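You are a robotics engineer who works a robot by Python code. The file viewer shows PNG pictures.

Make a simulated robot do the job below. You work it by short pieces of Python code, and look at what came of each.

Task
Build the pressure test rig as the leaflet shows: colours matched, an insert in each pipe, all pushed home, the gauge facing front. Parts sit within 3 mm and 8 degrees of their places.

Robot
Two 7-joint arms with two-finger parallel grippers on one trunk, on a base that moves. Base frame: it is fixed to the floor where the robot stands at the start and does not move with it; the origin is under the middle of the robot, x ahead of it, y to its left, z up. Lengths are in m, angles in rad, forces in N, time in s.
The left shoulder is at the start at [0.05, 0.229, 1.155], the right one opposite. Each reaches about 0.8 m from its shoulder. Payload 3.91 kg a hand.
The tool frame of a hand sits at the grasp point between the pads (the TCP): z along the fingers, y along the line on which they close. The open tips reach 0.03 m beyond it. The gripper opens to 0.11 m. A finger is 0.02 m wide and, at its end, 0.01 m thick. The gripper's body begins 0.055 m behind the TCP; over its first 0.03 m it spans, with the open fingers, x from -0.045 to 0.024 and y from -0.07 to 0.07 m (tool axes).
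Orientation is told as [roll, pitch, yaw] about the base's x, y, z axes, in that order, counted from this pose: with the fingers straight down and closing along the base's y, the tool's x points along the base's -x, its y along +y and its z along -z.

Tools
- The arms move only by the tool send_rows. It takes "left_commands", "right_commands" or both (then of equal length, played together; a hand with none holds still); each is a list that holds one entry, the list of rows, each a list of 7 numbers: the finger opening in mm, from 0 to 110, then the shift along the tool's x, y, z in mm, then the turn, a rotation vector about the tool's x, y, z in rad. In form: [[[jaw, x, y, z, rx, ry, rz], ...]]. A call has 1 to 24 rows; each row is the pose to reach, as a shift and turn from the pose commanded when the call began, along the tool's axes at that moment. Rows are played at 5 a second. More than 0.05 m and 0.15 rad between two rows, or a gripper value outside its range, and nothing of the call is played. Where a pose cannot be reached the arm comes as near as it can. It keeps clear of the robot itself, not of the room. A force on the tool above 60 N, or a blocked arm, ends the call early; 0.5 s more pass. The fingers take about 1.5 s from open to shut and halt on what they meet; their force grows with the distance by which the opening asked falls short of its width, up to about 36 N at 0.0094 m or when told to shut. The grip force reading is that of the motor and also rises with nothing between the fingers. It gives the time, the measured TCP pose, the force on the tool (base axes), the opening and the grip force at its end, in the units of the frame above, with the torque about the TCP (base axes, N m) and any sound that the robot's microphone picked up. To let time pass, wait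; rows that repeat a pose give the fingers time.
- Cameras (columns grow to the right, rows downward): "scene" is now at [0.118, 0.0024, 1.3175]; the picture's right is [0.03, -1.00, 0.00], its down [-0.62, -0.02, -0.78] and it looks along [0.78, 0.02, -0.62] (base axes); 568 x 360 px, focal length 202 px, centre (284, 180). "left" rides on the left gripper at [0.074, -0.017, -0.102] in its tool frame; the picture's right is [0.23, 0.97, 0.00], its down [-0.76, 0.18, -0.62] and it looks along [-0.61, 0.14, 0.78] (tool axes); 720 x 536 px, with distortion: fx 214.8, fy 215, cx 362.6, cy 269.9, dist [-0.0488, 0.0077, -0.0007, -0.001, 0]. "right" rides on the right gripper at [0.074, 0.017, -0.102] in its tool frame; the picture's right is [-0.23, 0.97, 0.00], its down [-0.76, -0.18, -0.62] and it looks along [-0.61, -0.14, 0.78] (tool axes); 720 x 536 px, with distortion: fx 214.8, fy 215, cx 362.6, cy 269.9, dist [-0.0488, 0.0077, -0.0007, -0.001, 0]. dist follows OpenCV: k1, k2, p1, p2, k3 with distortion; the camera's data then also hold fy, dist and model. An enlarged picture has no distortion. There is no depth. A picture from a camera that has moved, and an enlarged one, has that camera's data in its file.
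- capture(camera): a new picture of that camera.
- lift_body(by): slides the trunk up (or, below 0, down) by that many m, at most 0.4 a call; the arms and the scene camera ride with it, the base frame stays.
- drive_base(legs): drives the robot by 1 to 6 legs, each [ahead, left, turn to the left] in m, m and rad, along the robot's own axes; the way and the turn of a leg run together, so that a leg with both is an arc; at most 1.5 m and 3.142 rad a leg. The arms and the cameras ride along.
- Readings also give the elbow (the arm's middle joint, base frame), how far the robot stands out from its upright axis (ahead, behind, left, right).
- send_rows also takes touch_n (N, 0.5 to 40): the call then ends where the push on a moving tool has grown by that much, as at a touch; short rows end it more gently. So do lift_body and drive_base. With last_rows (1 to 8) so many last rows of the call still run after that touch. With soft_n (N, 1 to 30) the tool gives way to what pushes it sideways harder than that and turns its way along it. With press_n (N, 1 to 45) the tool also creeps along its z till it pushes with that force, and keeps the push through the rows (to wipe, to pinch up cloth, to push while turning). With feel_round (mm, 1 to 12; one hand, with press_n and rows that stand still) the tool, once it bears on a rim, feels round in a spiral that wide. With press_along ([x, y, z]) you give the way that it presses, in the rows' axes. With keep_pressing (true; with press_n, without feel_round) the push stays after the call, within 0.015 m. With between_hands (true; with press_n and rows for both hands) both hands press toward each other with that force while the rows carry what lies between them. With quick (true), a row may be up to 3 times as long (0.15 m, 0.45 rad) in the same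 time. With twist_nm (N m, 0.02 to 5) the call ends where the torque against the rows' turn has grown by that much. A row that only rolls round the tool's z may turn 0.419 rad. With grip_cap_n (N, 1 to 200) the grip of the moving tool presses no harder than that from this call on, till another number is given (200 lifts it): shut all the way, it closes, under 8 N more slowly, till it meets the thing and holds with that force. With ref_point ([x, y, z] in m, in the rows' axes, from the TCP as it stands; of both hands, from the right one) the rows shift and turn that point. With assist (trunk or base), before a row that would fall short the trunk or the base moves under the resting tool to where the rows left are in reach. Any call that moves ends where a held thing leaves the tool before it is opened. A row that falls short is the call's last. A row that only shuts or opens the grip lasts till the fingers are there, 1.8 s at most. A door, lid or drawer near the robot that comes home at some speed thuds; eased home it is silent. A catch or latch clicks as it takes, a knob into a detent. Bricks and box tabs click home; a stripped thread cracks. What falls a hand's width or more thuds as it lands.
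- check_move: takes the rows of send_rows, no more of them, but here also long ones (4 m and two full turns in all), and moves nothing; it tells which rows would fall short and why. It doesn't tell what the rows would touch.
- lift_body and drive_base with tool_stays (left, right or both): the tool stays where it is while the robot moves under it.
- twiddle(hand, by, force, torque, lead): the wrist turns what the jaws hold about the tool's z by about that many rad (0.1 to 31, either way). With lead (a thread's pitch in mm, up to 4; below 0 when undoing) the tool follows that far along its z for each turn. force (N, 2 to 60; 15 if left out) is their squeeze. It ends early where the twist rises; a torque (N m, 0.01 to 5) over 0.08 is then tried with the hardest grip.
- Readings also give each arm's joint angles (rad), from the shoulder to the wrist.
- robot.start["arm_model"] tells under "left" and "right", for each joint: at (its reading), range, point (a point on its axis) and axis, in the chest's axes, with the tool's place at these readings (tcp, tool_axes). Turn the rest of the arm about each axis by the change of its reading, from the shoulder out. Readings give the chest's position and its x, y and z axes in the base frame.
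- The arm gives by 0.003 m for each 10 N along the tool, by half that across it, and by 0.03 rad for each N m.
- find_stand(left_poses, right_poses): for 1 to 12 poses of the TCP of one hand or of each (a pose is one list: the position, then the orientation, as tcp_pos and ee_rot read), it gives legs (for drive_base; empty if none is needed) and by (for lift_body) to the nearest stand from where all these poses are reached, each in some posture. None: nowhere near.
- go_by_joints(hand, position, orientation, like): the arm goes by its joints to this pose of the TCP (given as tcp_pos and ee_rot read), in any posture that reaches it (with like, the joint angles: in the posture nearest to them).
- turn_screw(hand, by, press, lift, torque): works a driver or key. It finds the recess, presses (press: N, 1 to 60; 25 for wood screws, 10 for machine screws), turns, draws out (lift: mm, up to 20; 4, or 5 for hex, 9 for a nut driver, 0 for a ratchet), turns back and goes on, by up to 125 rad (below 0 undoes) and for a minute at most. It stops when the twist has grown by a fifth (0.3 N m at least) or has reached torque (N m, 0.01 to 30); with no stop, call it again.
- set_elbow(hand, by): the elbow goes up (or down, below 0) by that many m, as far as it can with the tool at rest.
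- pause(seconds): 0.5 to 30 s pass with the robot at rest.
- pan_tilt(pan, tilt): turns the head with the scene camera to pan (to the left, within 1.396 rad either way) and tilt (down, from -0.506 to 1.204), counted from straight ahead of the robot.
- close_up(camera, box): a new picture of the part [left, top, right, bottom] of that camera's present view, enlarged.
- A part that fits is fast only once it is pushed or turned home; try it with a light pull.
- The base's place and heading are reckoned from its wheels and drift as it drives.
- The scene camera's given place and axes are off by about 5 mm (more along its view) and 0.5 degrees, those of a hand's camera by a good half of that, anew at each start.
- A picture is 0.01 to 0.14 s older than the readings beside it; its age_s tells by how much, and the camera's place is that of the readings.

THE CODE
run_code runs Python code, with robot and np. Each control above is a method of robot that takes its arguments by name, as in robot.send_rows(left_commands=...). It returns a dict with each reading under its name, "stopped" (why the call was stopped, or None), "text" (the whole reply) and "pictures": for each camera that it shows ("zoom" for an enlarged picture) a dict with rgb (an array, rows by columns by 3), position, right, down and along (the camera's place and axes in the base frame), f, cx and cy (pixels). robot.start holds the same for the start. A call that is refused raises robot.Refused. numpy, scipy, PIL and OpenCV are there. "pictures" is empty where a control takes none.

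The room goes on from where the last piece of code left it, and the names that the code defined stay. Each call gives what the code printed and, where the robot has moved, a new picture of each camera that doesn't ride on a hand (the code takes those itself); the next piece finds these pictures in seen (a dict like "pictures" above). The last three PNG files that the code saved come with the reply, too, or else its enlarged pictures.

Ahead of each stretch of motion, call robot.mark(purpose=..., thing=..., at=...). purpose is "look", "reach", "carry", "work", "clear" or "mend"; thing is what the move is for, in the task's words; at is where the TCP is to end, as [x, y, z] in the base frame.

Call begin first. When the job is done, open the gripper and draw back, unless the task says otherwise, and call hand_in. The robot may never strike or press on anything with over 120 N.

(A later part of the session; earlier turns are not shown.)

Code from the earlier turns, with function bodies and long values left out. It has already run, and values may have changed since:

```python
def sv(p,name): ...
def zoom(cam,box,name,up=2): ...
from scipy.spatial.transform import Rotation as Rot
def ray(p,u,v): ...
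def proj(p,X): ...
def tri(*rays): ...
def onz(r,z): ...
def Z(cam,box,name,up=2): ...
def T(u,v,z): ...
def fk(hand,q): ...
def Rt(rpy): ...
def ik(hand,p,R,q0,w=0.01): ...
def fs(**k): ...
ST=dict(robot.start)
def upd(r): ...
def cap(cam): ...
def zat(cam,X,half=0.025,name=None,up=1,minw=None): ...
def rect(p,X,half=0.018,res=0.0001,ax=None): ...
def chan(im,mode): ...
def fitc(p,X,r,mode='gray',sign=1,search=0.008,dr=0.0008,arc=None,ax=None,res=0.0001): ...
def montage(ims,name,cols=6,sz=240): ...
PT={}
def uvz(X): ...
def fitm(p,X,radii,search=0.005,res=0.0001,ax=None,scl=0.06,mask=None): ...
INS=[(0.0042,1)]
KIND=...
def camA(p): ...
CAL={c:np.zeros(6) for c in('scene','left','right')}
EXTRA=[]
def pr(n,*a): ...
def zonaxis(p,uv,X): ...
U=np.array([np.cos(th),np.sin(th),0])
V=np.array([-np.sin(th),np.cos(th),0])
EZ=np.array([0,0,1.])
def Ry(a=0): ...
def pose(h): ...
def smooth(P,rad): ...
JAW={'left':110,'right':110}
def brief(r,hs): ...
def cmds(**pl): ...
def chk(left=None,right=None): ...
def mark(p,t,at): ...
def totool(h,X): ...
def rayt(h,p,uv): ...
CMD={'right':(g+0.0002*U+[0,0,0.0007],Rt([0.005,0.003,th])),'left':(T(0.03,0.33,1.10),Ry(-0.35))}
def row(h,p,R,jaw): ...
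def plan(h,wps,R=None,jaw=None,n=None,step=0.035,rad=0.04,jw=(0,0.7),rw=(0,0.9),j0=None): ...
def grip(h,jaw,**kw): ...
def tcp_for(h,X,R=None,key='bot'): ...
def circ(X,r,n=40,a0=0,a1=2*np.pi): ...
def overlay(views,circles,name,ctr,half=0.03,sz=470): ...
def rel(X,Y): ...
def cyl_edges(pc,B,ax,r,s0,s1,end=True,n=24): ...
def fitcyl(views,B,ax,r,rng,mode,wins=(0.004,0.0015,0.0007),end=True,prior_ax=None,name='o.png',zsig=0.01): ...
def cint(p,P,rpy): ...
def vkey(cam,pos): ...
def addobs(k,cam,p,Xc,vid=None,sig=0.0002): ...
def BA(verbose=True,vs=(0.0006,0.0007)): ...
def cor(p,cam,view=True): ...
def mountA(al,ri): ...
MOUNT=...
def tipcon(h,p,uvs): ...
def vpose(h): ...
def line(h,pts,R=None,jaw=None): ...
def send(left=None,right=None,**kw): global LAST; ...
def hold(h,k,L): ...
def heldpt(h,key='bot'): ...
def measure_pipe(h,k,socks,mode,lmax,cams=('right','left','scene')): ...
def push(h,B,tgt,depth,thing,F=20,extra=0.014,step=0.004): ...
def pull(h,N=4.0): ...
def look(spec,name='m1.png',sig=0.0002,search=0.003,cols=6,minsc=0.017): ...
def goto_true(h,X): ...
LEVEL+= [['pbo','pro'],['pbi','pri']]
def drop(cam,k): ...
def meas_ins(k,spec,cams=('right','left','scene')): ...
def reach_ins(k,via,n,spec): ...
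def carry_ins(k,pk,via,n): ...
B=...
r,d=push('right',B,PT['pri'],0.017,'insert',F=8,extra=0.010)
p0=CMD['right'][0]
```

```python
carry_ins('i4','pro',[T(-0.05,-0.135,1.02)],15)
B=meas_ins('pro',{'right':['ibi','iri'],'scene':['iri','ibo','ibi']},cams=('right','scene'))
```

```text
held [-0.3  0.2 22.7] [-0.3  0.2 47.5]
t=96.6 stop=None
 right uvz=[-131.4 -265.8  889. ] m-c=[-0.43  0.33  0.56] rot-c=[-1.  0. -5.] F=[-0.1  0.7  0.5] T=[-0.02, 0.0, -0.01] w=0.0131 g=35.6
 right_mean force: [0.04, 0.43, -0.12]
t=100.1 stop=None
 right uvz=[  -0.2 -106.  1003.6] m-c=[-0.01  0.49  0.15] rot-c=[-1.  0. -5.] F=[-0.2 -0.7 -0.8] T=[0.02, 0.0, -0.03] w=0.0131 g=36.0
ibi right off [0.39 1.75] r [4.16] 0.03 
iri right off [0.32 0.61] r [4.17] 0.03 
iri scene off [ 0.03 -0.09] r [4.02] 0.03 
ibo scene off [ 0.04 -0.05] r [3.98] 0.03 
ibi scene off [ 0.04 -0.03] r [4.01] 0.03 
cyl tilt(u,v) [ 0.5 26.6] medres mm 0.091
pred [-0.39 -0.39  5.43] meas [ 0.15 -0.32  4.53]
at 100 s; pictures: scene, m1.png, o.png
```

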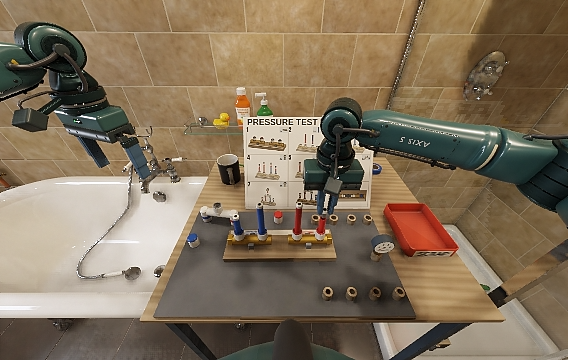

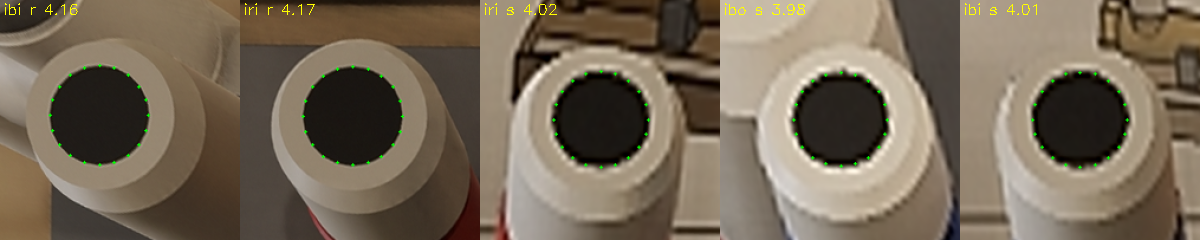

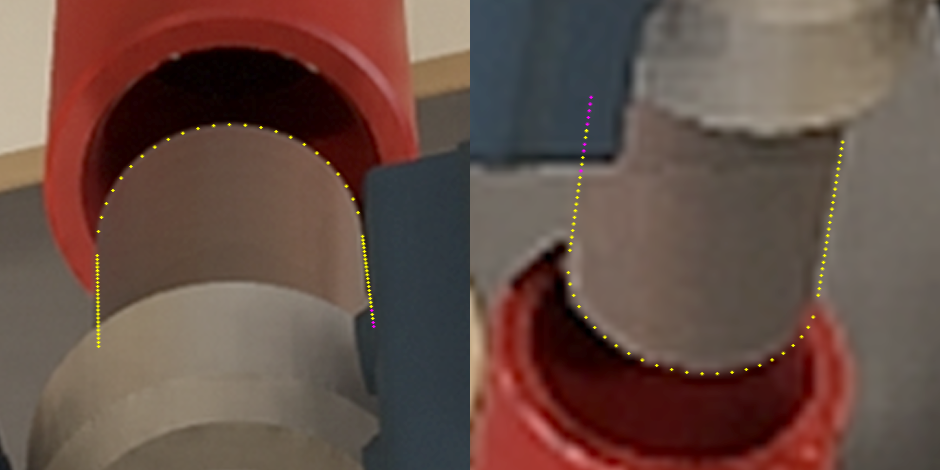

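```python
r,d=push('right',B,PT['pro'],0.017,'insert',F=8,extra=0.010)
assert d>0.015
mark('clear','insert',CMD['right'][0])
grip('right',26)
cap('left');cap('scene')
LF1=Z('left',[235,190,325,257.0],'z1.png',1.3);LF2=Z('left',[405,225,495,292.0],'z2.png',1.3)
zat('scene',pose('right')[0]+[0,0,0.1],0.14,'z3.png',2)
print(ST['right_elbow'],uvz(np.array(ST['right_elbow'])),ST['right_joint angles'],ST['left_joint angles'],ST['chest position'])
```

```text
t=102.2 stop=stopped in row 8 (right hand): the force on the tool changed by as much as 
 right uvz=[  -0.4 -104.9  982.1] m-c=[-0.11  1.27 -0.  ] rot-c=[-1.  0. -5.] F=[-1.5  0.4  1.1] T=[-0.01, -0.03, -0.01] w=0.0131 g=36.2
depth mm 17.5
t=102.8 stop=None
 right uvz=[  -0.4 -105.   982. ] m-c=[-0.13  1.17 -0.1 ] rot-c=[-1.  0. -5.] F=[ 1.  -0.1 -0.5] T=[0.01, 0.02, 0.0] w=0.0259 g=0.0
 right_mean force: [-0.26, -0.26, -0.05]
[0.6843, -0.3861, 1.1627] [-0.1255 -0.3784  1.1627] [1.562, 0.51, -1.529, 1.752, -1.571, 1.611, -1.927] [1.855, 1.066, -1.552, 1.62, -1.415, 1.833, -2.88] [0.2874, -0.0994, 1.1628]
at 103 s; pictures: scene, z1.png, z2.png, z3.png
```

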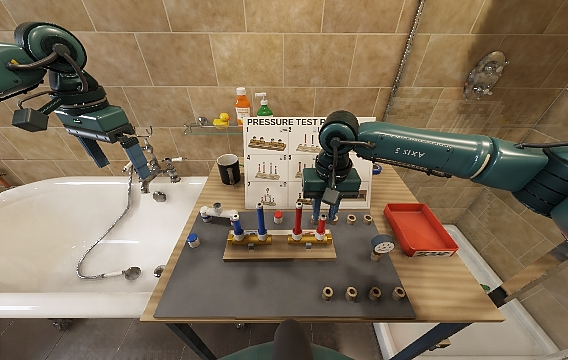

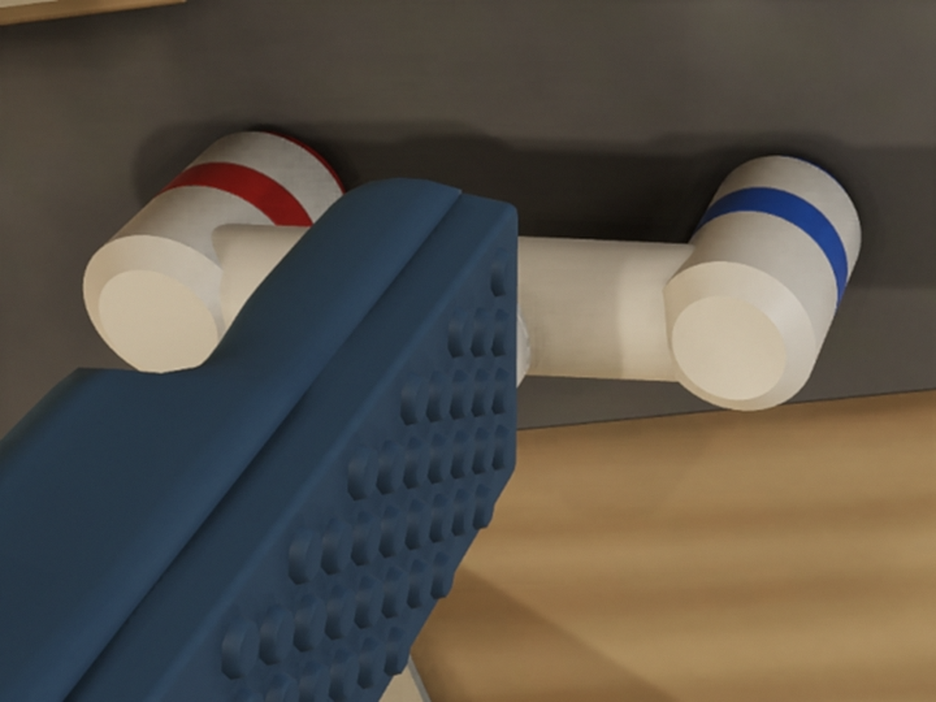

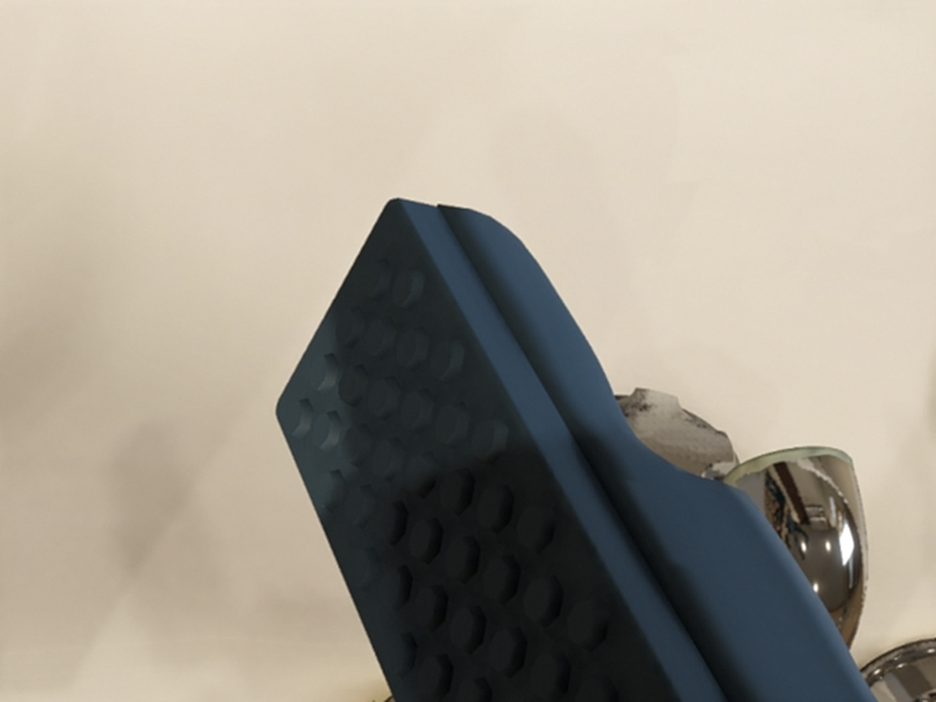

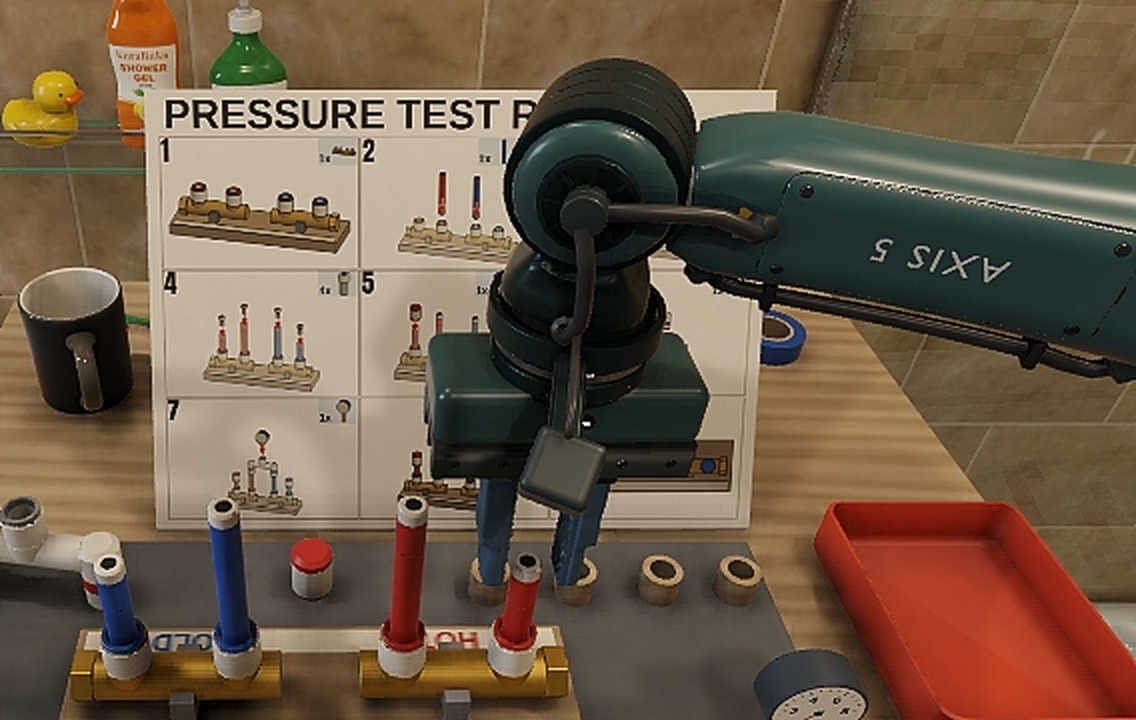

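```python
def tipcon2(h,items):
    o,A=MOUNT[h];ds=[camA(p).T@ray(p,*uv)[1] for p,uv in items]
    def pts(c):
        oo=o+A@c[:3];return np.array([onz((oo,A@Rot.from_rotvec(c[3:]).apply(d)),0.03) for d in ds])
    def fn(D,CC):
        X=pts(CC[h]);return [X[:,0].mean()/0.0004,X[:,1].mean()/0.0003,((X[2:,1].mean()-X[:2,1].mean())-0.1123)/0.0004]
    print(np.round(pts(CAL[h])*1000,2));return fn
EXTRA.append(tipcon2('left',[(LF1,(517,208)),(LF1,(515,471)),(LF2,(393,198)),(LF2,(276,411))]))
BA(['rcap','bcap','brT','brR','brB']);print({c:np.round(CAL[c]*1000,1) for c in CAL})
# clearance of the hand (fingers, body, camera) from things that stand on the table
def obstacles():
    O=[]
    for k,top,r in STAND:
        for z in np.arange(0.835,top+0.001,0.004): O.append(np.r_[PT[k][:2],z,r])
        O.append(np.r_[PT[k][:2],top,r])
    return np.array(O)
STAND=[('pbo',0.96,.0075),('pbi',1.0,.0075),('pri',1.0,.0075),('pro',0.96,.0075),('brT',.907,.013),('brR',.885,.013),('brB',.885,.013)]
def clear(h,pl,skip=()):
    O=obstacles();sy=1 if h=='right' else -1;out=[];prev=(CMD[h][0],CMD[h][1],ST[h+'_width']*1000)
    for p,R,j in pl:
        best=(9,'')
        for t in(0.5,1):
            pp=prev[0]+(p-prev[0])*t;w=max(j,14)/2000
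            boxes={'body':([-.045,-.072,-.13],[.03,.072,-.055]),'cam':([.05,sy*.017-.022,-.135],[.105,sy*.017+.022,-.08]),'f+':([-.013,w,-.055],[.013,w+.02,.03]),'f-':([-.013,-w-.02,-.055],[.013,-w,.03])}
            q=(O[:,:3]-pp)@R
            for n,(lo,hi) in boxes.items():
                e=np.maximum(np.maximum(lo-q,q-hi),0);dh=np.maximum(np.hypot(e[:,0],e[:,1])-O[:,3],0);dd=np.hypot(dh,e[:,2]).min()
                if dd<best[0]: best=(dd,n)
        out.append(f'{best[0]*1000:.0f}{best[1]}');prev=(p,R,j)
    print(h,' '.join(out))
gr=PT['rcap']+[0,0,0.007];gl=PT['bcap']+[0,0,0.007]
p0=CMD['right'][0]
rp_=plan('right',[p0+0.03*EZ+0.012*U,T(0.085,-0.06,1.015),gr+0.08*EZ,gr],Ry(-np.pi/4),42,rad=0.04,n=18,rw=(0.15,0.65),jw=(0.2,0.6))
lp_=plan('left',[gl+0.10*EZ,gl],Ry(),42,rad=0.05,n=18,rw=(0,0.6),jw=(0,0.6))
clear('right',rp_);clear('left',lp_);chk(lp_,rp_)
```

```text
[[  8.78 -55.62  30.  ]
 [-10.73 -55.63  30.  ]
 [  8.87  57.05  30.  ]
 [-10.67  57.05  30.  ]]
bcap [  9.6 235.8 869. ] [0.  0.  0.  0.1 0.  0.  0.  0.1]
brB [ 98.2 225.3 885. ] [0.  0.1 0.1 0.  0.  0.  0.1]
brR [ 83.5 136.5 885. ] [0.1 0.1 0.  0. ]
brT [ 90.8 181.  907. ] [0. 0. 0.]
rcap [ 90.7   5.  869. ] [0.1 0.1 0.  0.1 0.2 0.1 0. ]
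rms 0.043
{'scene': array([-1.5, -1. ,  0.2,  3.9,  8. , -0.7]), 'left': array([-1.3, -0.9, -1.4,  0.2, -0.2, -3.5]), 'right': array([-0.9, -0.1,  1.2, -1.8,  4.1,  1.7])}
right 5f+ 5f+ 11f- 14f+ 25f+ 34f- 42f- 51f- 47f- 31body 18body 16body 19body 20body 20body 20body 20body 20body
left 178f- 170f- 160f- 147f- 133f- 119f- 105f- 91f- 79f- 67f- 60f- 57f- 54body 52body 47body 40body 35body 33body
every row is in reach
at 103 s; pictures: scene
```

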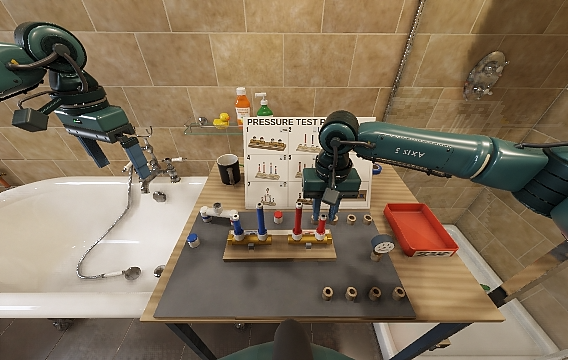

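```python
mark('reach','red cap and blue cap',gr)
send(lp_,rp_)
look({'right':['rcap'],'left':['bcap','brB','brT']});BA(False)
for h,k in(('right','rcap'),('left','bcap')):
    P_,R_=vpose(h);print(h,'cap top in tool',R_.T@(PT[k]-P_)*1000)
zat('right',PT['rcap']-[0,0,.015],0.03,'z1.png',1.2);zat('left',PT['bcap']-[0,0,.015],0.03,'z2.png',1.2);
```

```text
t=106.8 stop=None
 left uvz=[ 11.7 235.2 876.2] m-c=[ 2.17 -0.62  0.2 ] rot-c=[1. 3. 5.] F=[ 1.1 -0.2  0.6] T=[-0.03, 0.01, -0.02] w=0.0419 g=0.0
 right uvz=[ 90.6   4.9 876.1] m-c=[-0.11 -0.15  0.12] rot-c=[-2. -4. -2.] F=[-0.7  0.3  0.1] T=[0.0, 0.01, -0.03] w=0.0422 g=0.0
rcap right off [ 0.54 -0.24] r [10.] 0.0255 
bcap left off [0.31 0.62] r [9.94] 0.0275 
brB left off [ 1.68 -1.5 ] r [9.02] 0.0067 DROPPED
brT left off [-2.02 -2.16] r [ 8.8  11.21] 0.006 DROPPED
right cap top in tool [ 0.4815 -0.0031  7.2925]
left cap top in tool [1.9209 0.3157 8.3684]
at 107 s; pictures: scene, m1.png, z1.png, z2.png
```

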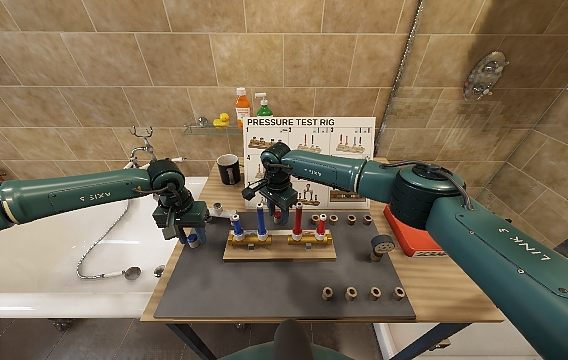

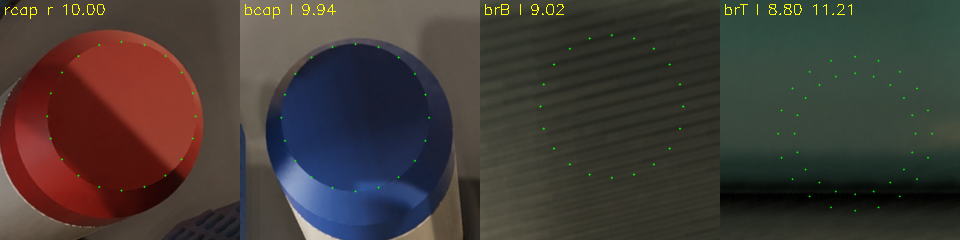

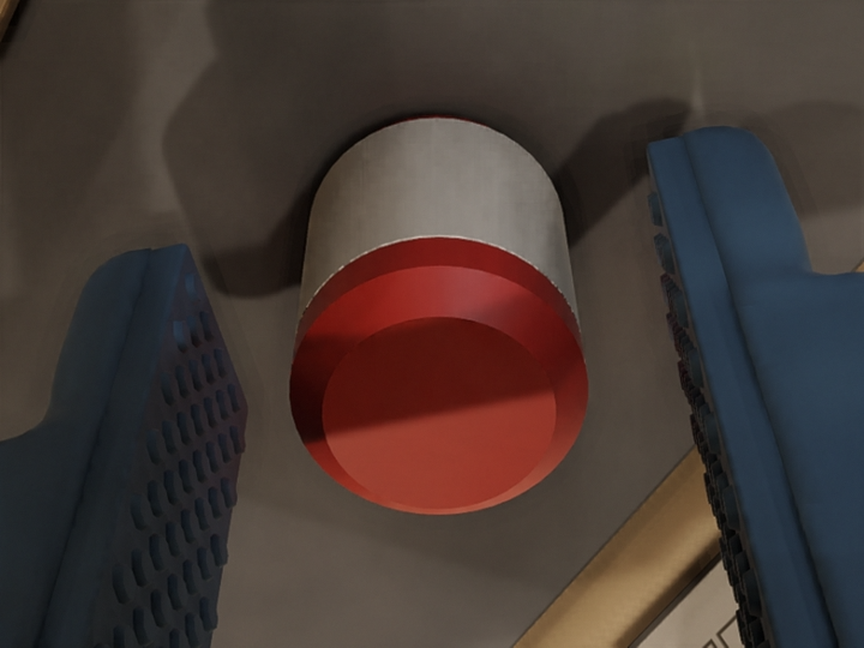

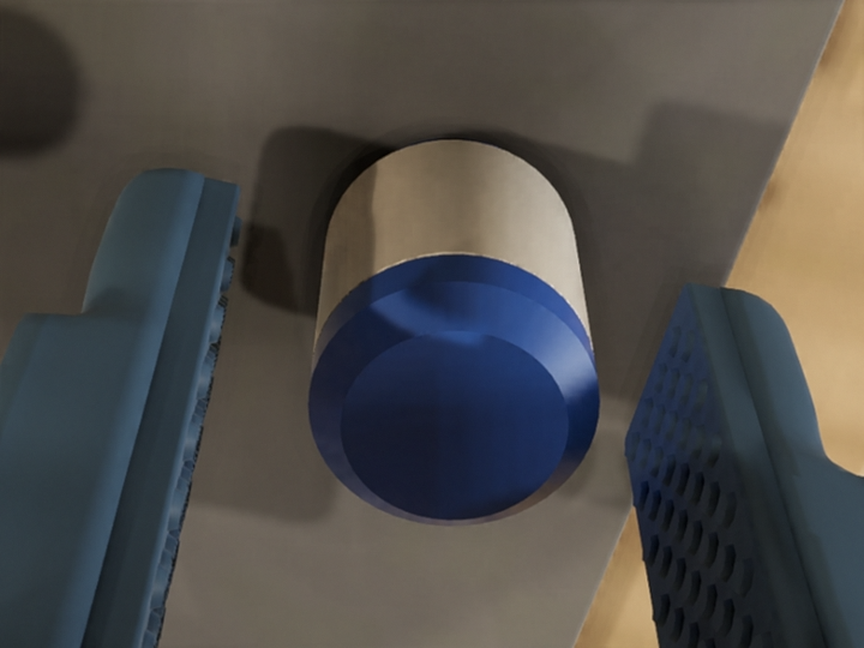

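```python
hold('right','rcap',0.036);hold('left','bcap',0.036)
send(left=line('left',[CMD['left'][0]],jaw=0),right=line('right',[CMD['right'][0]],jaw=0))
R45=Ry(-np.pi/4)
tr=tcp_for('right',PT['pro']+[0,0,0.008+0.006],R45)-0.0005*U;tl=tcp_for('left',PT['pbo']+[0,0,0.008+0.006])-0.001*U
pr0=CMD['right'][0];pl0=CMD['left'][0]
JAW['left']=JAW['right']=0
rp_=plan('right',[np.r_[pr0[:2],1.02],T(0.06,-0.11,1.025),tr+0.016*EZ,tr],R45,0,rad=0.05,n=16)
lp_=plan('left',[np.r_[pl0[:2],1.02],tl+0.018*EZ,tl],Ry(),0,rad=0.06,n=16)
clear('right',[(a,b,26) for a,b,c in rp_]);clear('left',[(a,b,26) for a,b,c in lp_]);chk(lp_,rp_)
print(np.round([uvz(x[0])*1000 for x in rp_])[5:]);print(np.round([uvz(x[0])*1000 for x in lp_])[5:])
```

```text
held [0.5 0.2 7.3] [ 0.6  0.2 43.3]
held [1.9 0.2 8.4] [ 1.8  0.2 44.4]
t=107.5 stop=None
 left uvz=[ 11.6 235.2 876.2] m-c=[ 2.07 -0.59  0.2 ] rot-c=[1. 3. 5.] F=[ 0.2 -0.3 -0.7] T=[0.01, 0.02, 0.02] w=0.0247 g=35.3
 right uvz=[ 90.5   4.9 875.9] m-c=[-0.21 -0.12 -0.08] rot-c=[-2. -4. -2.] F=[ 0.2 -0.1 -0.3] T=[0.0, -0.01, 0.0] w=0.0245 g=35.8
 left_mean force: [-0.1, 0.01, 0.04]
 right_mean force: [-0.18, 0.04, -0.51]
right 20body 20body 20body 20body 22body 38body 50f- 40f- 39f- 44f- 37f- 35f- 34f- 26f+ 23f+ 19f+
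left 36body 42body 52body 55body 59f- 65f- 75f- 72f- 58f- 44f- 35f- 35f- 33f- 22f- 19f- 19f-
every row is in reach
[[  90.    2.  990.]
 [  87.  -10. 1011.]
 [  81.  -32. 1021.]
 [  75.  -56. 1023.]
 [  67.  -79. 1024.]
 [  54. -100. 1024.]
 [  34. -108. 1025.]
 [  16. -107. 1024.]
 [   4. -107. 1019.]
 [   1. -106. 1012.]
 [   0. -106. 1008.]]
[[   9.  235.  975.]
 [   9.  228.  996.]
 [   8.  214. 1012.]
 [   7.  195. 1021.]
 [   6.  173. 1024.]
 [   4.  152. 1025.]
 [   3.  133. 1025.]
 [   2.  118. 1023.]
 [   2.  107. 1019.]
 [   1.  104. 1013.]
 [   1.  104. 1010.]]
at 108 s; pictures: scene
```

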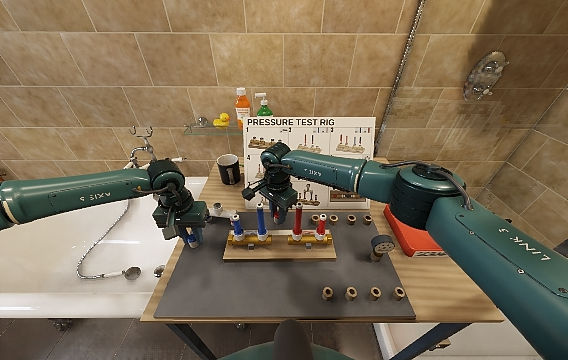

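```python
PT['iro']=PT['pro']+[0,0,.008];KIND['iro']=INS;LEVEL.append(['ibo','iro'])
look({'scene':['iro','iri','ibi','ibo']},None);BA(False);print(rel(PT['iro'],PT['pro']))
mark('carry','red cap and blue cap',tr)
send(lp_,rp_)
look({'right':['iri','ibi'],'left':['ibi','iri'],'scene':['iri','ibi','brB']});BA(False)
VR=[(c,zat(c,PT['iro']+[0,0,0.012],0.025,None,1.5)) for c in('right','scene')]
VL=[(c,zat(c,PT['ibo']+[0,0,0.012],0.025,None,1.5)) for c in('left','scene')]
for h,k,vs,nm in(('right','pro',VR,'o1.png'),('left','pbo',VL,'o2.png')):
    b=heldpt(h);print(h,rel(b,PT[k]+[0,0,.008]))
    overlay(vs,[(PT[k],0.0075,(0,255,0)),(b,0.0115,(255,255,0)),(heldpt(h,'top'),0.010,(255,255,0))],nm,PT[k]+[0,0,.022],0.032,600)
```

```text
iro scene off [-0.01  0.31] r [4.02] 0.03 
iri scene off [ 0.09 -0.01] r [4.01] 0.03 
ibi scene off [ 0.06 -0.07] r [4.] 0.03 
ibo scene off [ 0.01 -0.04] r [4.] 0.03 
[-0.13  0.27  8.14]
t=111.2 stop=None
 left uvz=[   3.4  103.9 1010.2] m-c=[ 2.11 -0.25  0.64] rot-c=[1. 3. 5.] F=[-0.5 -0.3 -0.4] T=[-0.02, 0.02, 0.01] w=0.0247 g=35.6
 right uvz=[  -0.1 -106.7 1009.2] m-c=[-0.62 -0.32  0.72] rot-c=[-1.  2. -1.] F=[-0.1  0.3 -0.5] T=[0.01, 0.0, -0.01] w=0.0245 g=36.3
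iri right off [0.41 0.82] r [4.14] 0.03 
ibi right out of view
ibi left off [ 0.31 -0.24] r [4.14] 0.03 
iri left off [ 0.21 -0.77] r [4.11] 0.03 
iri scene off [-0.07  0.  ] r [4.01] 0.03 
ibi scene off [-0.1  -0.02] r [4.04] 0.03 
brB scene off [0.02 0.03] r [9.04] 0.0233 
right [-0.68 -0.06  6.82]
left [ 0.46 -0.22  7.69]
at 111 s; pictures: scene, m1.png, o1.png, o2.png
```

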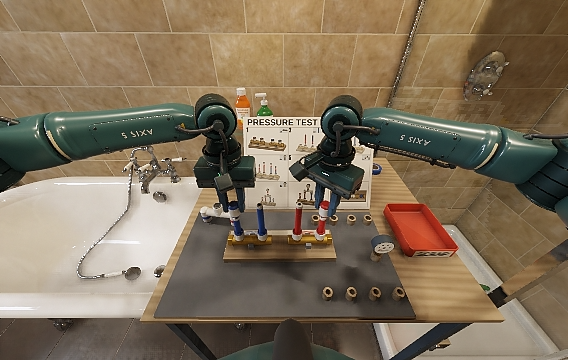

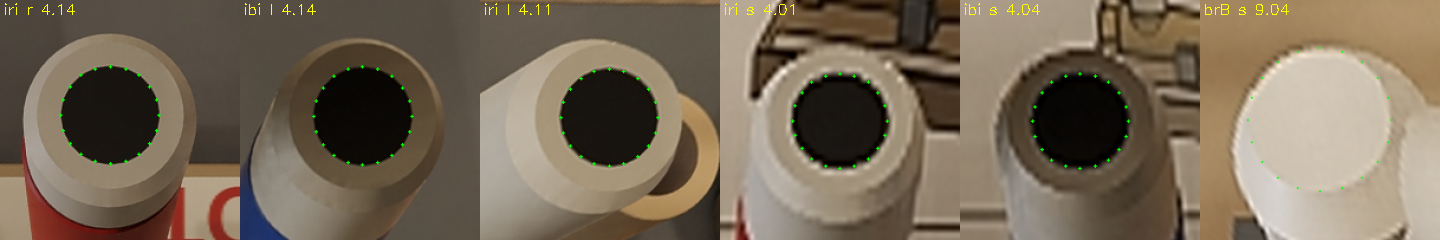

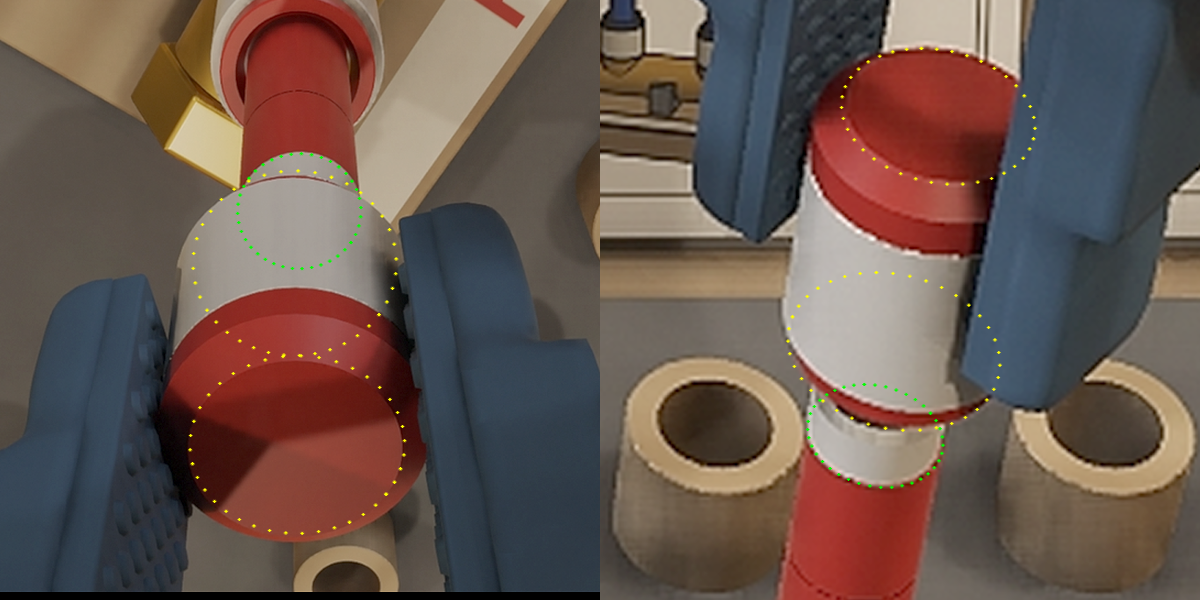

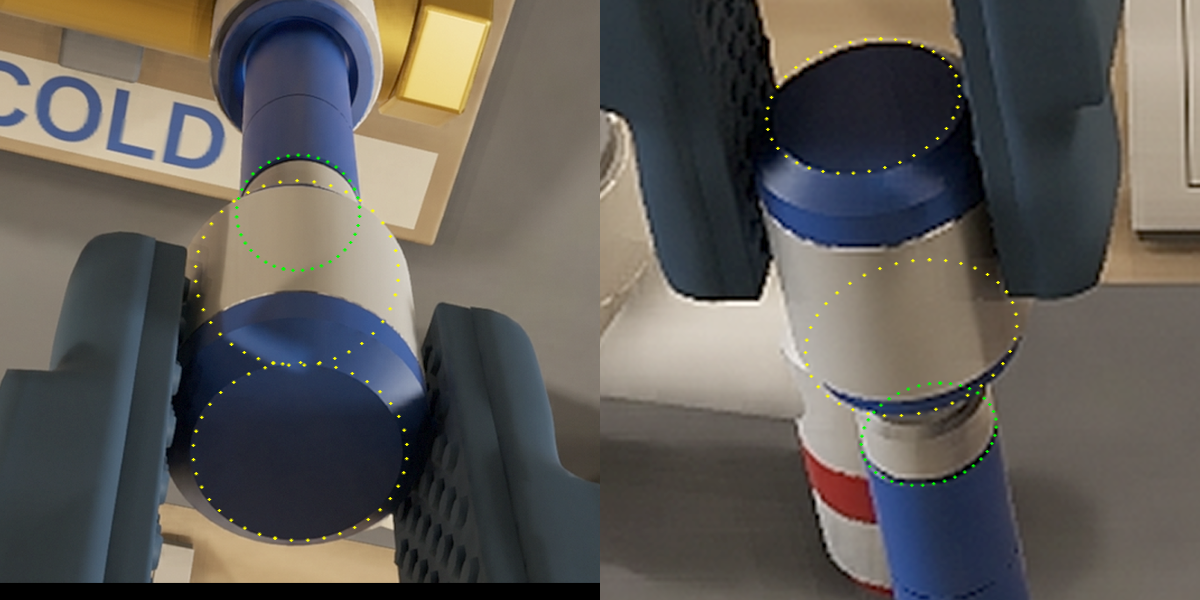

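```python
tgt=PT['pro']+[0,0,.008];B=heldpt('right')+0.0003*U-0.0001*V
r,d=push('right',B,tgt,0.030,'red cap')
if 'snap' in r['text'] and d>0.020: pull('right',5)
cap('scene');zat('scene',PT['pro']-[0,0,0.01],0.04,'z1.png',1.5);
```

```text
t=114.2 stop=stopped in row 13 (right hand): the force on the tool changed by as much as
 right uvz=[   0.4 -105.4  974.5] m-c=[-0.47  0.84 -0.  ] rot-c=[ 1. -1. -0.] F=[-2.   1.6  3.8] T=[0.01, 0.0, -0.04] w=0.0245 g=35.4
 heard: snap
depth mm 28.36
t=114.9 stop=None
 right uvz=[   0.3 -105.3  974.5] m-c=[-0.57  0.86 -3.52] rot-c=[-1.  1. -2.] F=[ 1.   1.4 -6.9] T=[0.05, -0.08, -0.01] w=0.0245 g=36.8
pull cmd 3.5 rose 0.03
at 115 s; pictures: scene, z1.png
```

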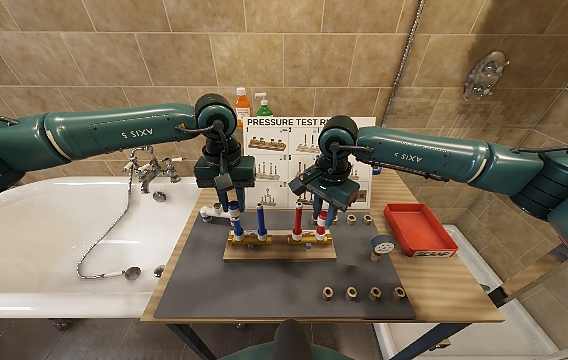

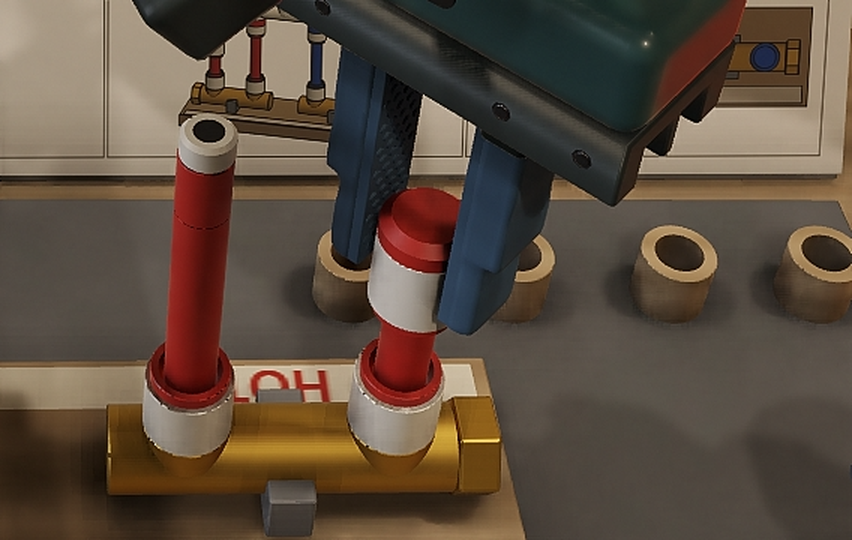

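```python
look({'left':['ibi','iri']},None);BA(False)
tgt=PT['pbo']+[0,0,.008]+0.0002*U;B=heldpt('left');print(rel(B,tgt))
r,d=push('left',B,tgt,0.029,'blue cap')
if 'snap' in r['text'] and d>0.020: pull('left',4)
cap('scene');zat('scene',PT['pbo']-[0,0,0.01],0.04,'z1.png',1.5);
GS=zat('scene',T(-0.03,-0.255,0.89),0.035,'z2.png',2)
```

```text
ibi left off [-0.55  1.34] r [4.07] 0.03 
iri left off [-0.58  2.51] r [4.03] 0.03 
[ 1.05 -0.19  6.81]
t=118.0 stop=stopped in row 13 (left hand): the force on the tool changed by as much as 
 left uvz=[  2.1 103.1 974.7] m-c=[ 1.83 -1.24 -0.  ] rot-c=[1. 3. 7.] F=[-1.9  1.7  3.5] T=[0.03, 0.03, 0.03] w=0.0247 g=35.4
 heard: pop, snap
depth mm 27.03
t=118.6 stop=None
 left uvz=[  2.  103.2 974.7] m-c=[ 1.76 -1.12 -3.  ] rot-c=[-0.  3.  7.] F=[ 1.1 -0.7 -4.7] T=[-0.05, -0.11, 0.01] w=0.0247 g=36.3
pull cmd 3.0 rose 0.01
at 119 s; pictures: scene, z1.png, z2.png
```

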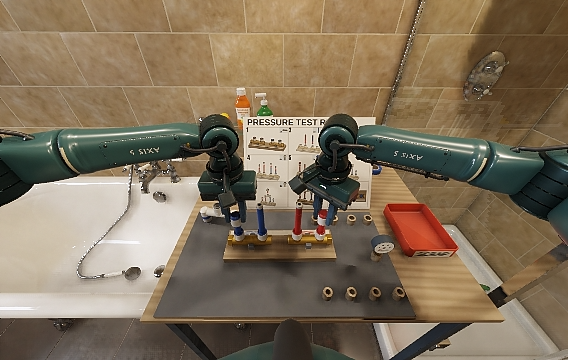

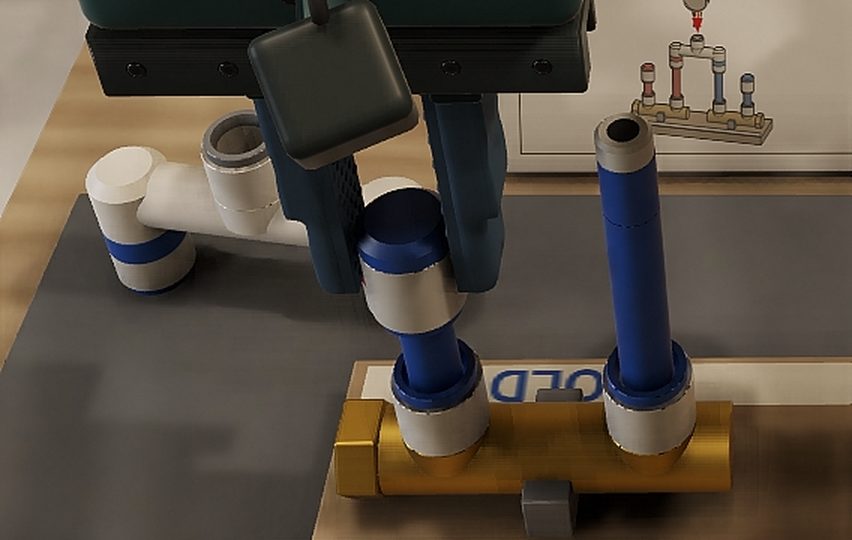

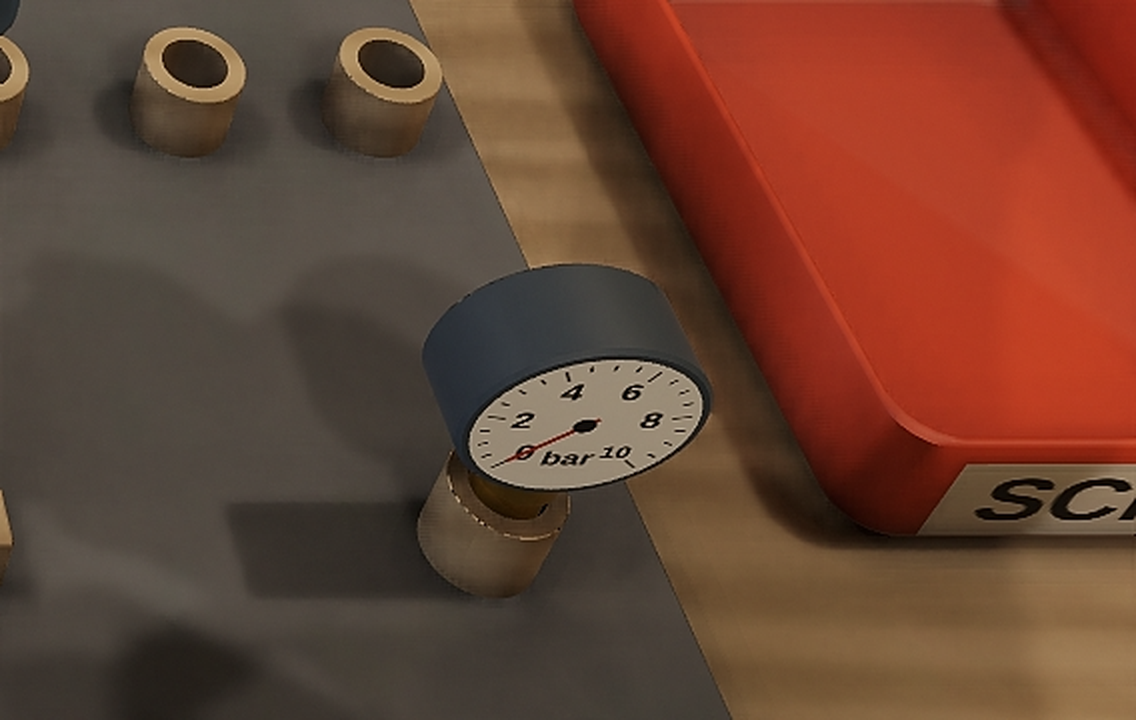

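```python
print(r['text']);print(LAST['text'])
print(uvz(pose('right')[0]),uvz(CMD['right'][0]))
cap('right');cap('left');cap('scene')
zat('scene',PT['pro']-[0,0,0.01],0.04,'z1.png',1.5)
zat('right',PT['pro']-[0,0,0.02],0.03,'z2.png',1.3)
zat('left',PT['pbo']-[0,0,0.02],0.03,'z3.png',1.3);
```

```text
time_s: 118.0
left_tcp_pos: [0.694, 0.1119, 0.9747]
left_ee_rot: [0.001, 0.003, 0.247]
left_wrist_force: [-2.2, 1.2, 3.5]
left_wrist_torque: [0.03, 0.03, 0.03]
left_width: 0.0247
left_grasp_force: 35.4
left_joint angles: [1.627, 0.625, -1.635, 1.815, -1.532, 1.532, -1.913]
left_elbow: [0.5124, 0.3513, 1.1773]
right_tcp_pos: [0.7411, -0.0903, 0.9773]
right_ee_rot: [0.001, 0.0, -0.548]
right_wrist_force: [0.2, 0.8, 0.2]
right_wrist_torque: [0.04, 0.0, 0.0]
right_width: 0.0245
right_grasp_force: 35.7
right_joint angles: [1.543, 0.51, -1.524, 1.749, -1.59, 1.607, -1.15]
right_elbow: [0.6846, -0.3839, 1.1561]
left joints allow a turn about the tool's z of: [1.047, -4.887]
trunk travel left (down, up): [-0.384, 0.119]
robot x, y, heading: [0.2857, -0.0986, 0.206]
stands out: [0.503, 0.295, 0.454, 0.42]
chest position: [0.2868, -0.0984, 1.163]
chest axes: [[0.9789, 0.2043, 0.0006], [-0.2043, 0.9789, -0.0001], [-0.0006, -0.0001, 1.0]]
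head pan, tilt: [0.026, 0.674]
heard: pop, snap
stopped in row 13 (left hand): the force on the tool changed by as much as was asked; the commanded pose now lies on the row's line, as far along as the tool got
time_s: 118.6
left_tcp_pos: [0.6939, 0.112, 0.9747]
left_ee_rot: [0.0, 0.003, 0.247]
left_wrist_force: [1.2, -0.4, -4.7]
left_wrist_torque: [-0.05, -0.11, 0.01]
left_width: 0.0247
left_grasp_force: 36.3
left_joint angles: [1.627, 0.627, -1.634, 1.82, -1.532, 1.532, -1.911]
left_elbow: [0.5115, 0.3529, 1.1765]
right_tcp_pos: [0.7422, -0.0902, 0.9771]
right_ee_rot: [-0.001, 0.0, -0.548]
right_wrist_force: [-0.6, -0.1, 0.2]
right_wrist_torque: [0.02, 0.04, 0.0]
right_width: 0.0245
right_grasp_force: 35.8
right_joint angles: [1.543, 0.508, -1.524, 1.745, -1.588, 1.607, -1.152]
right_elbow: [0.6819, -0.385, 1.1575]
left joints allow a turn about the tool's z of: [1.047, -4.887]
trunk travel left (down, up): [-0.384, 0.119]
robot x, y, heading: [0.2857, -0.0986, 0.206]
stands out: [0.504, 0.295, 0.454, 0.42]
chest position: [0.2876, -0.0983, 1.1631]
chest axes: [[0.9789, 0.2043, -0.0003], [-0.2043, 0.9789, -0.0001], [0.0002, 0.0001, 1.0]]
head pan, tilt: [0.026, 0.674]
[ 0.001  -0.1047  0.9771] [ 0.0009 -0.1062  0.978 ]
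at 119 s; pictures: z1.png, z2.png, z3.png
```

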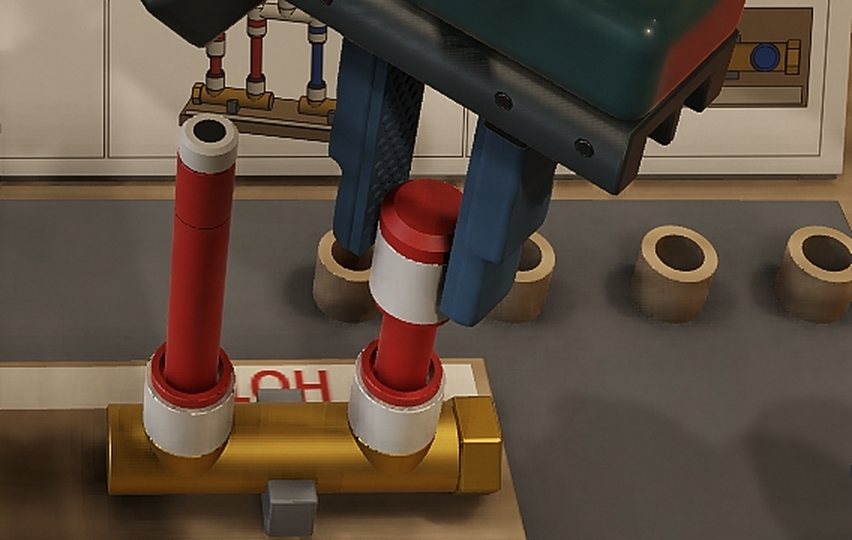

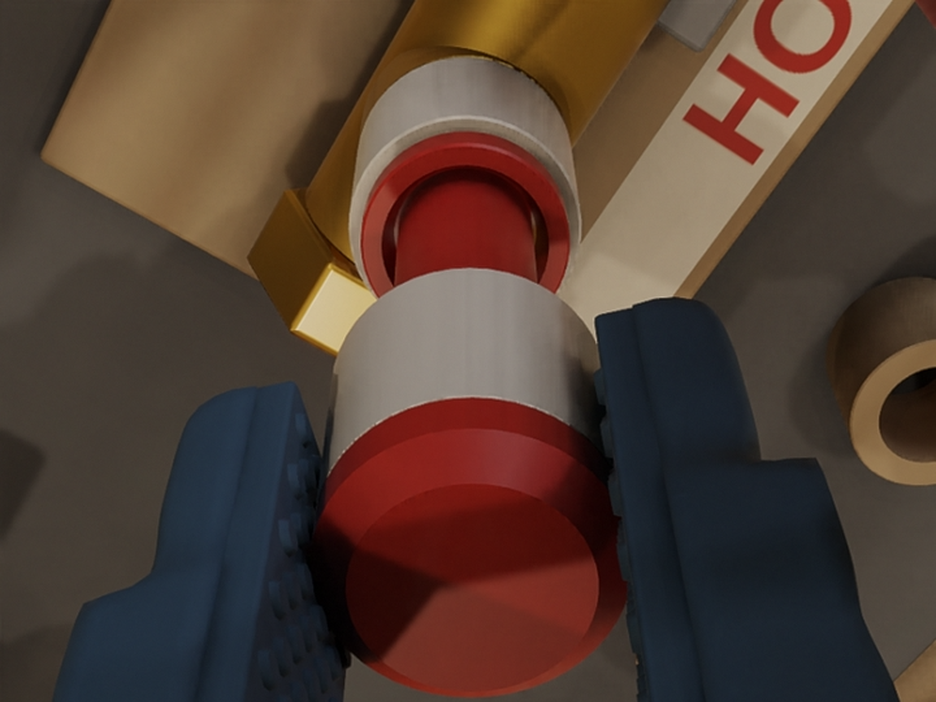

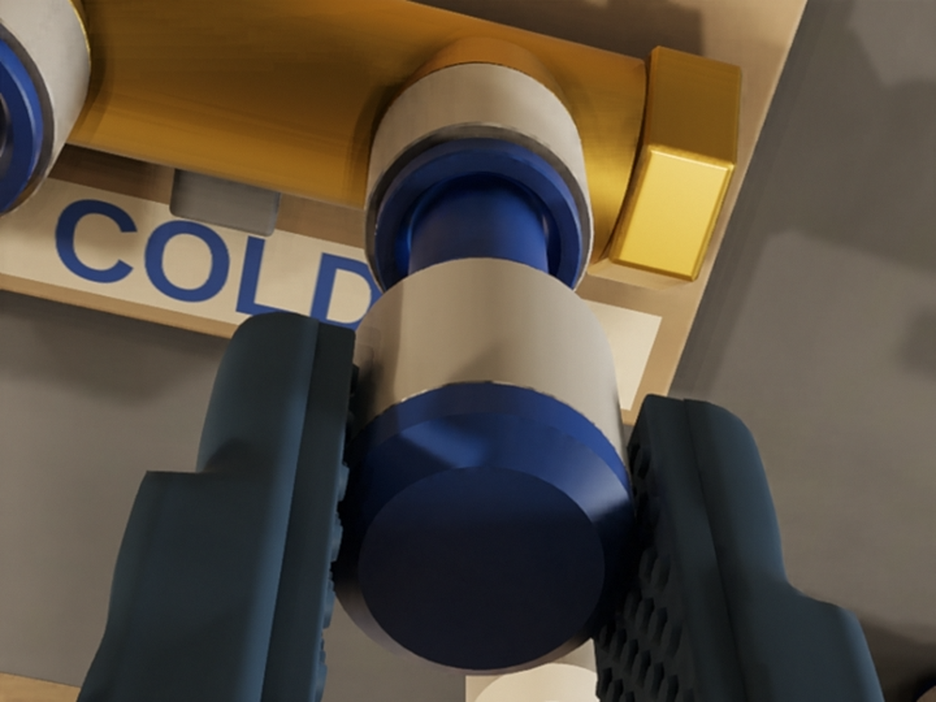

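```python
p0=CMD['right'][0];pl0=CMD['left'][0]
mark('mend','red cap',p0+EZ*0.031)
send(left=line('left',[pl0-EZ*0.001]*5,jaw=38),right=line('right',[p0+EZ*z for z in(0.004,0.012,0.021,0.028,0.031)]))
look({'right':['iri'],'left':['ibi','iri'],'scene':['iri','ibi']},None);BA(False)
VR=[(c,zat(c,PT['iro']-[0,0,0.008],0.04,None,1.5)) for c in('right','scene')]
b=heldpt('right');print(rel(b,PT['pro']+[0,0,.008]))
overlay(VR,[(PT['pro'],0.0075,(0,255,0)),(b,0.0115,(255,255,0)),(heldpt('right','top'),0.010,(255,255,0))],'o1.png',PT['pro']+[0,0,.0],0.05,700)
```

```text
t=120.3 stop=None
 left uvz=[  3.  104.5 976.5] m-c=[ 2.7   0.19 -0.2 ] rot-c=[-0.  1.  5.] F=[-0.2 -0.1 -0.3] T=[0.0, 0.03, 0.01] w=0.0377 g=0.0
 right uvz=[   1.3 -106.5 1008.8] m-c=[ 0.48 -0.32 -0.22] rot-c=[ 1. -1. -2.] F=[ 0.1 -0.   1.4] T=[0.0, -0.01, -0.04] w=0.0245 g=35.9
iri right off [0.01 0.19] r [4.15] 0.03 
ibi left off [-1.91  1.04] r [4.03] 0.03 
iri left off [-1.92  2.47] r [3.95] 0.03 
iri scene off [ 0.08 -0.06] r [4.01] 0.03 
ibi scene off [ 0.07 -0.1 ] r [4.06] 0.03 
[0.34 0.12 6.55]
at 120 s; pictures: scene, o1.png
```

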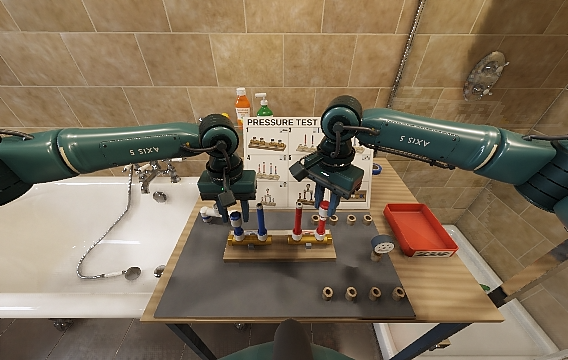

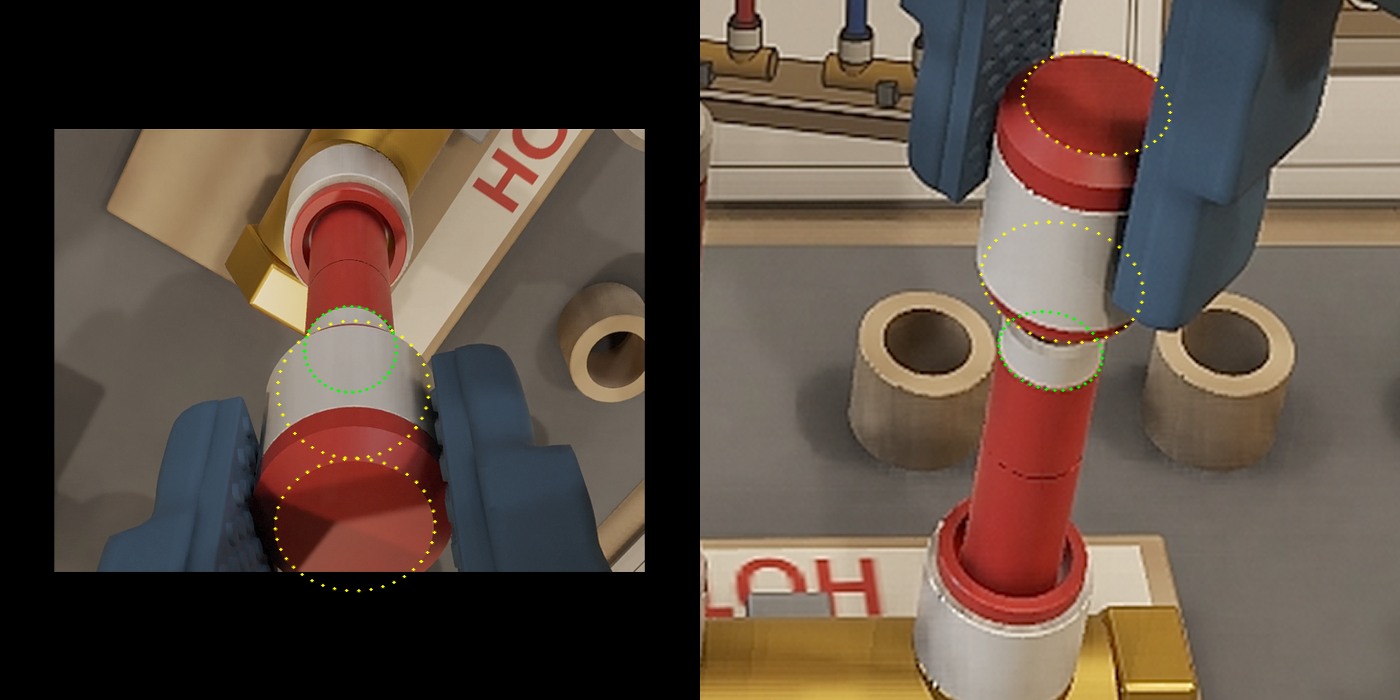

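```python
tgt=PT['pro']+[0,0,.008];B=heldpt('right')+0.0002*U
r,d=push('right',B,tgt,0.029,'red cap')
if 'snap' in r['text'] and d>0.020: pull('right',3.0)
```

```text
t=123.4 stop=stopped in row 13 (right hand): the force on the tool changed by as much as
 right uvz=[   1.5 -104.8  974.9] m-c=[ 1.23  1.5  -0.  ] rot-c=[-2. -6. -1.] F=[ 0.3 -0.6  4.1] T=[-0.07, 0.06, 0.03] w=0.0245 g=35.6
 heard: snap
depth mm 26.76
t=123.9 stop=None
 right uvz=[   1.5 -104.9  975. ] m-c=[ 1.2   1.4  -2.74] rot-c=[-2. -6. -1.] F=[ 0.3  0.2 -4.5] T=[0.05, 0.01, 0.0] w=0.0245 g=36.4
pull cmd 2.8 rose 0.04
at 124 s; pictures: scene
```

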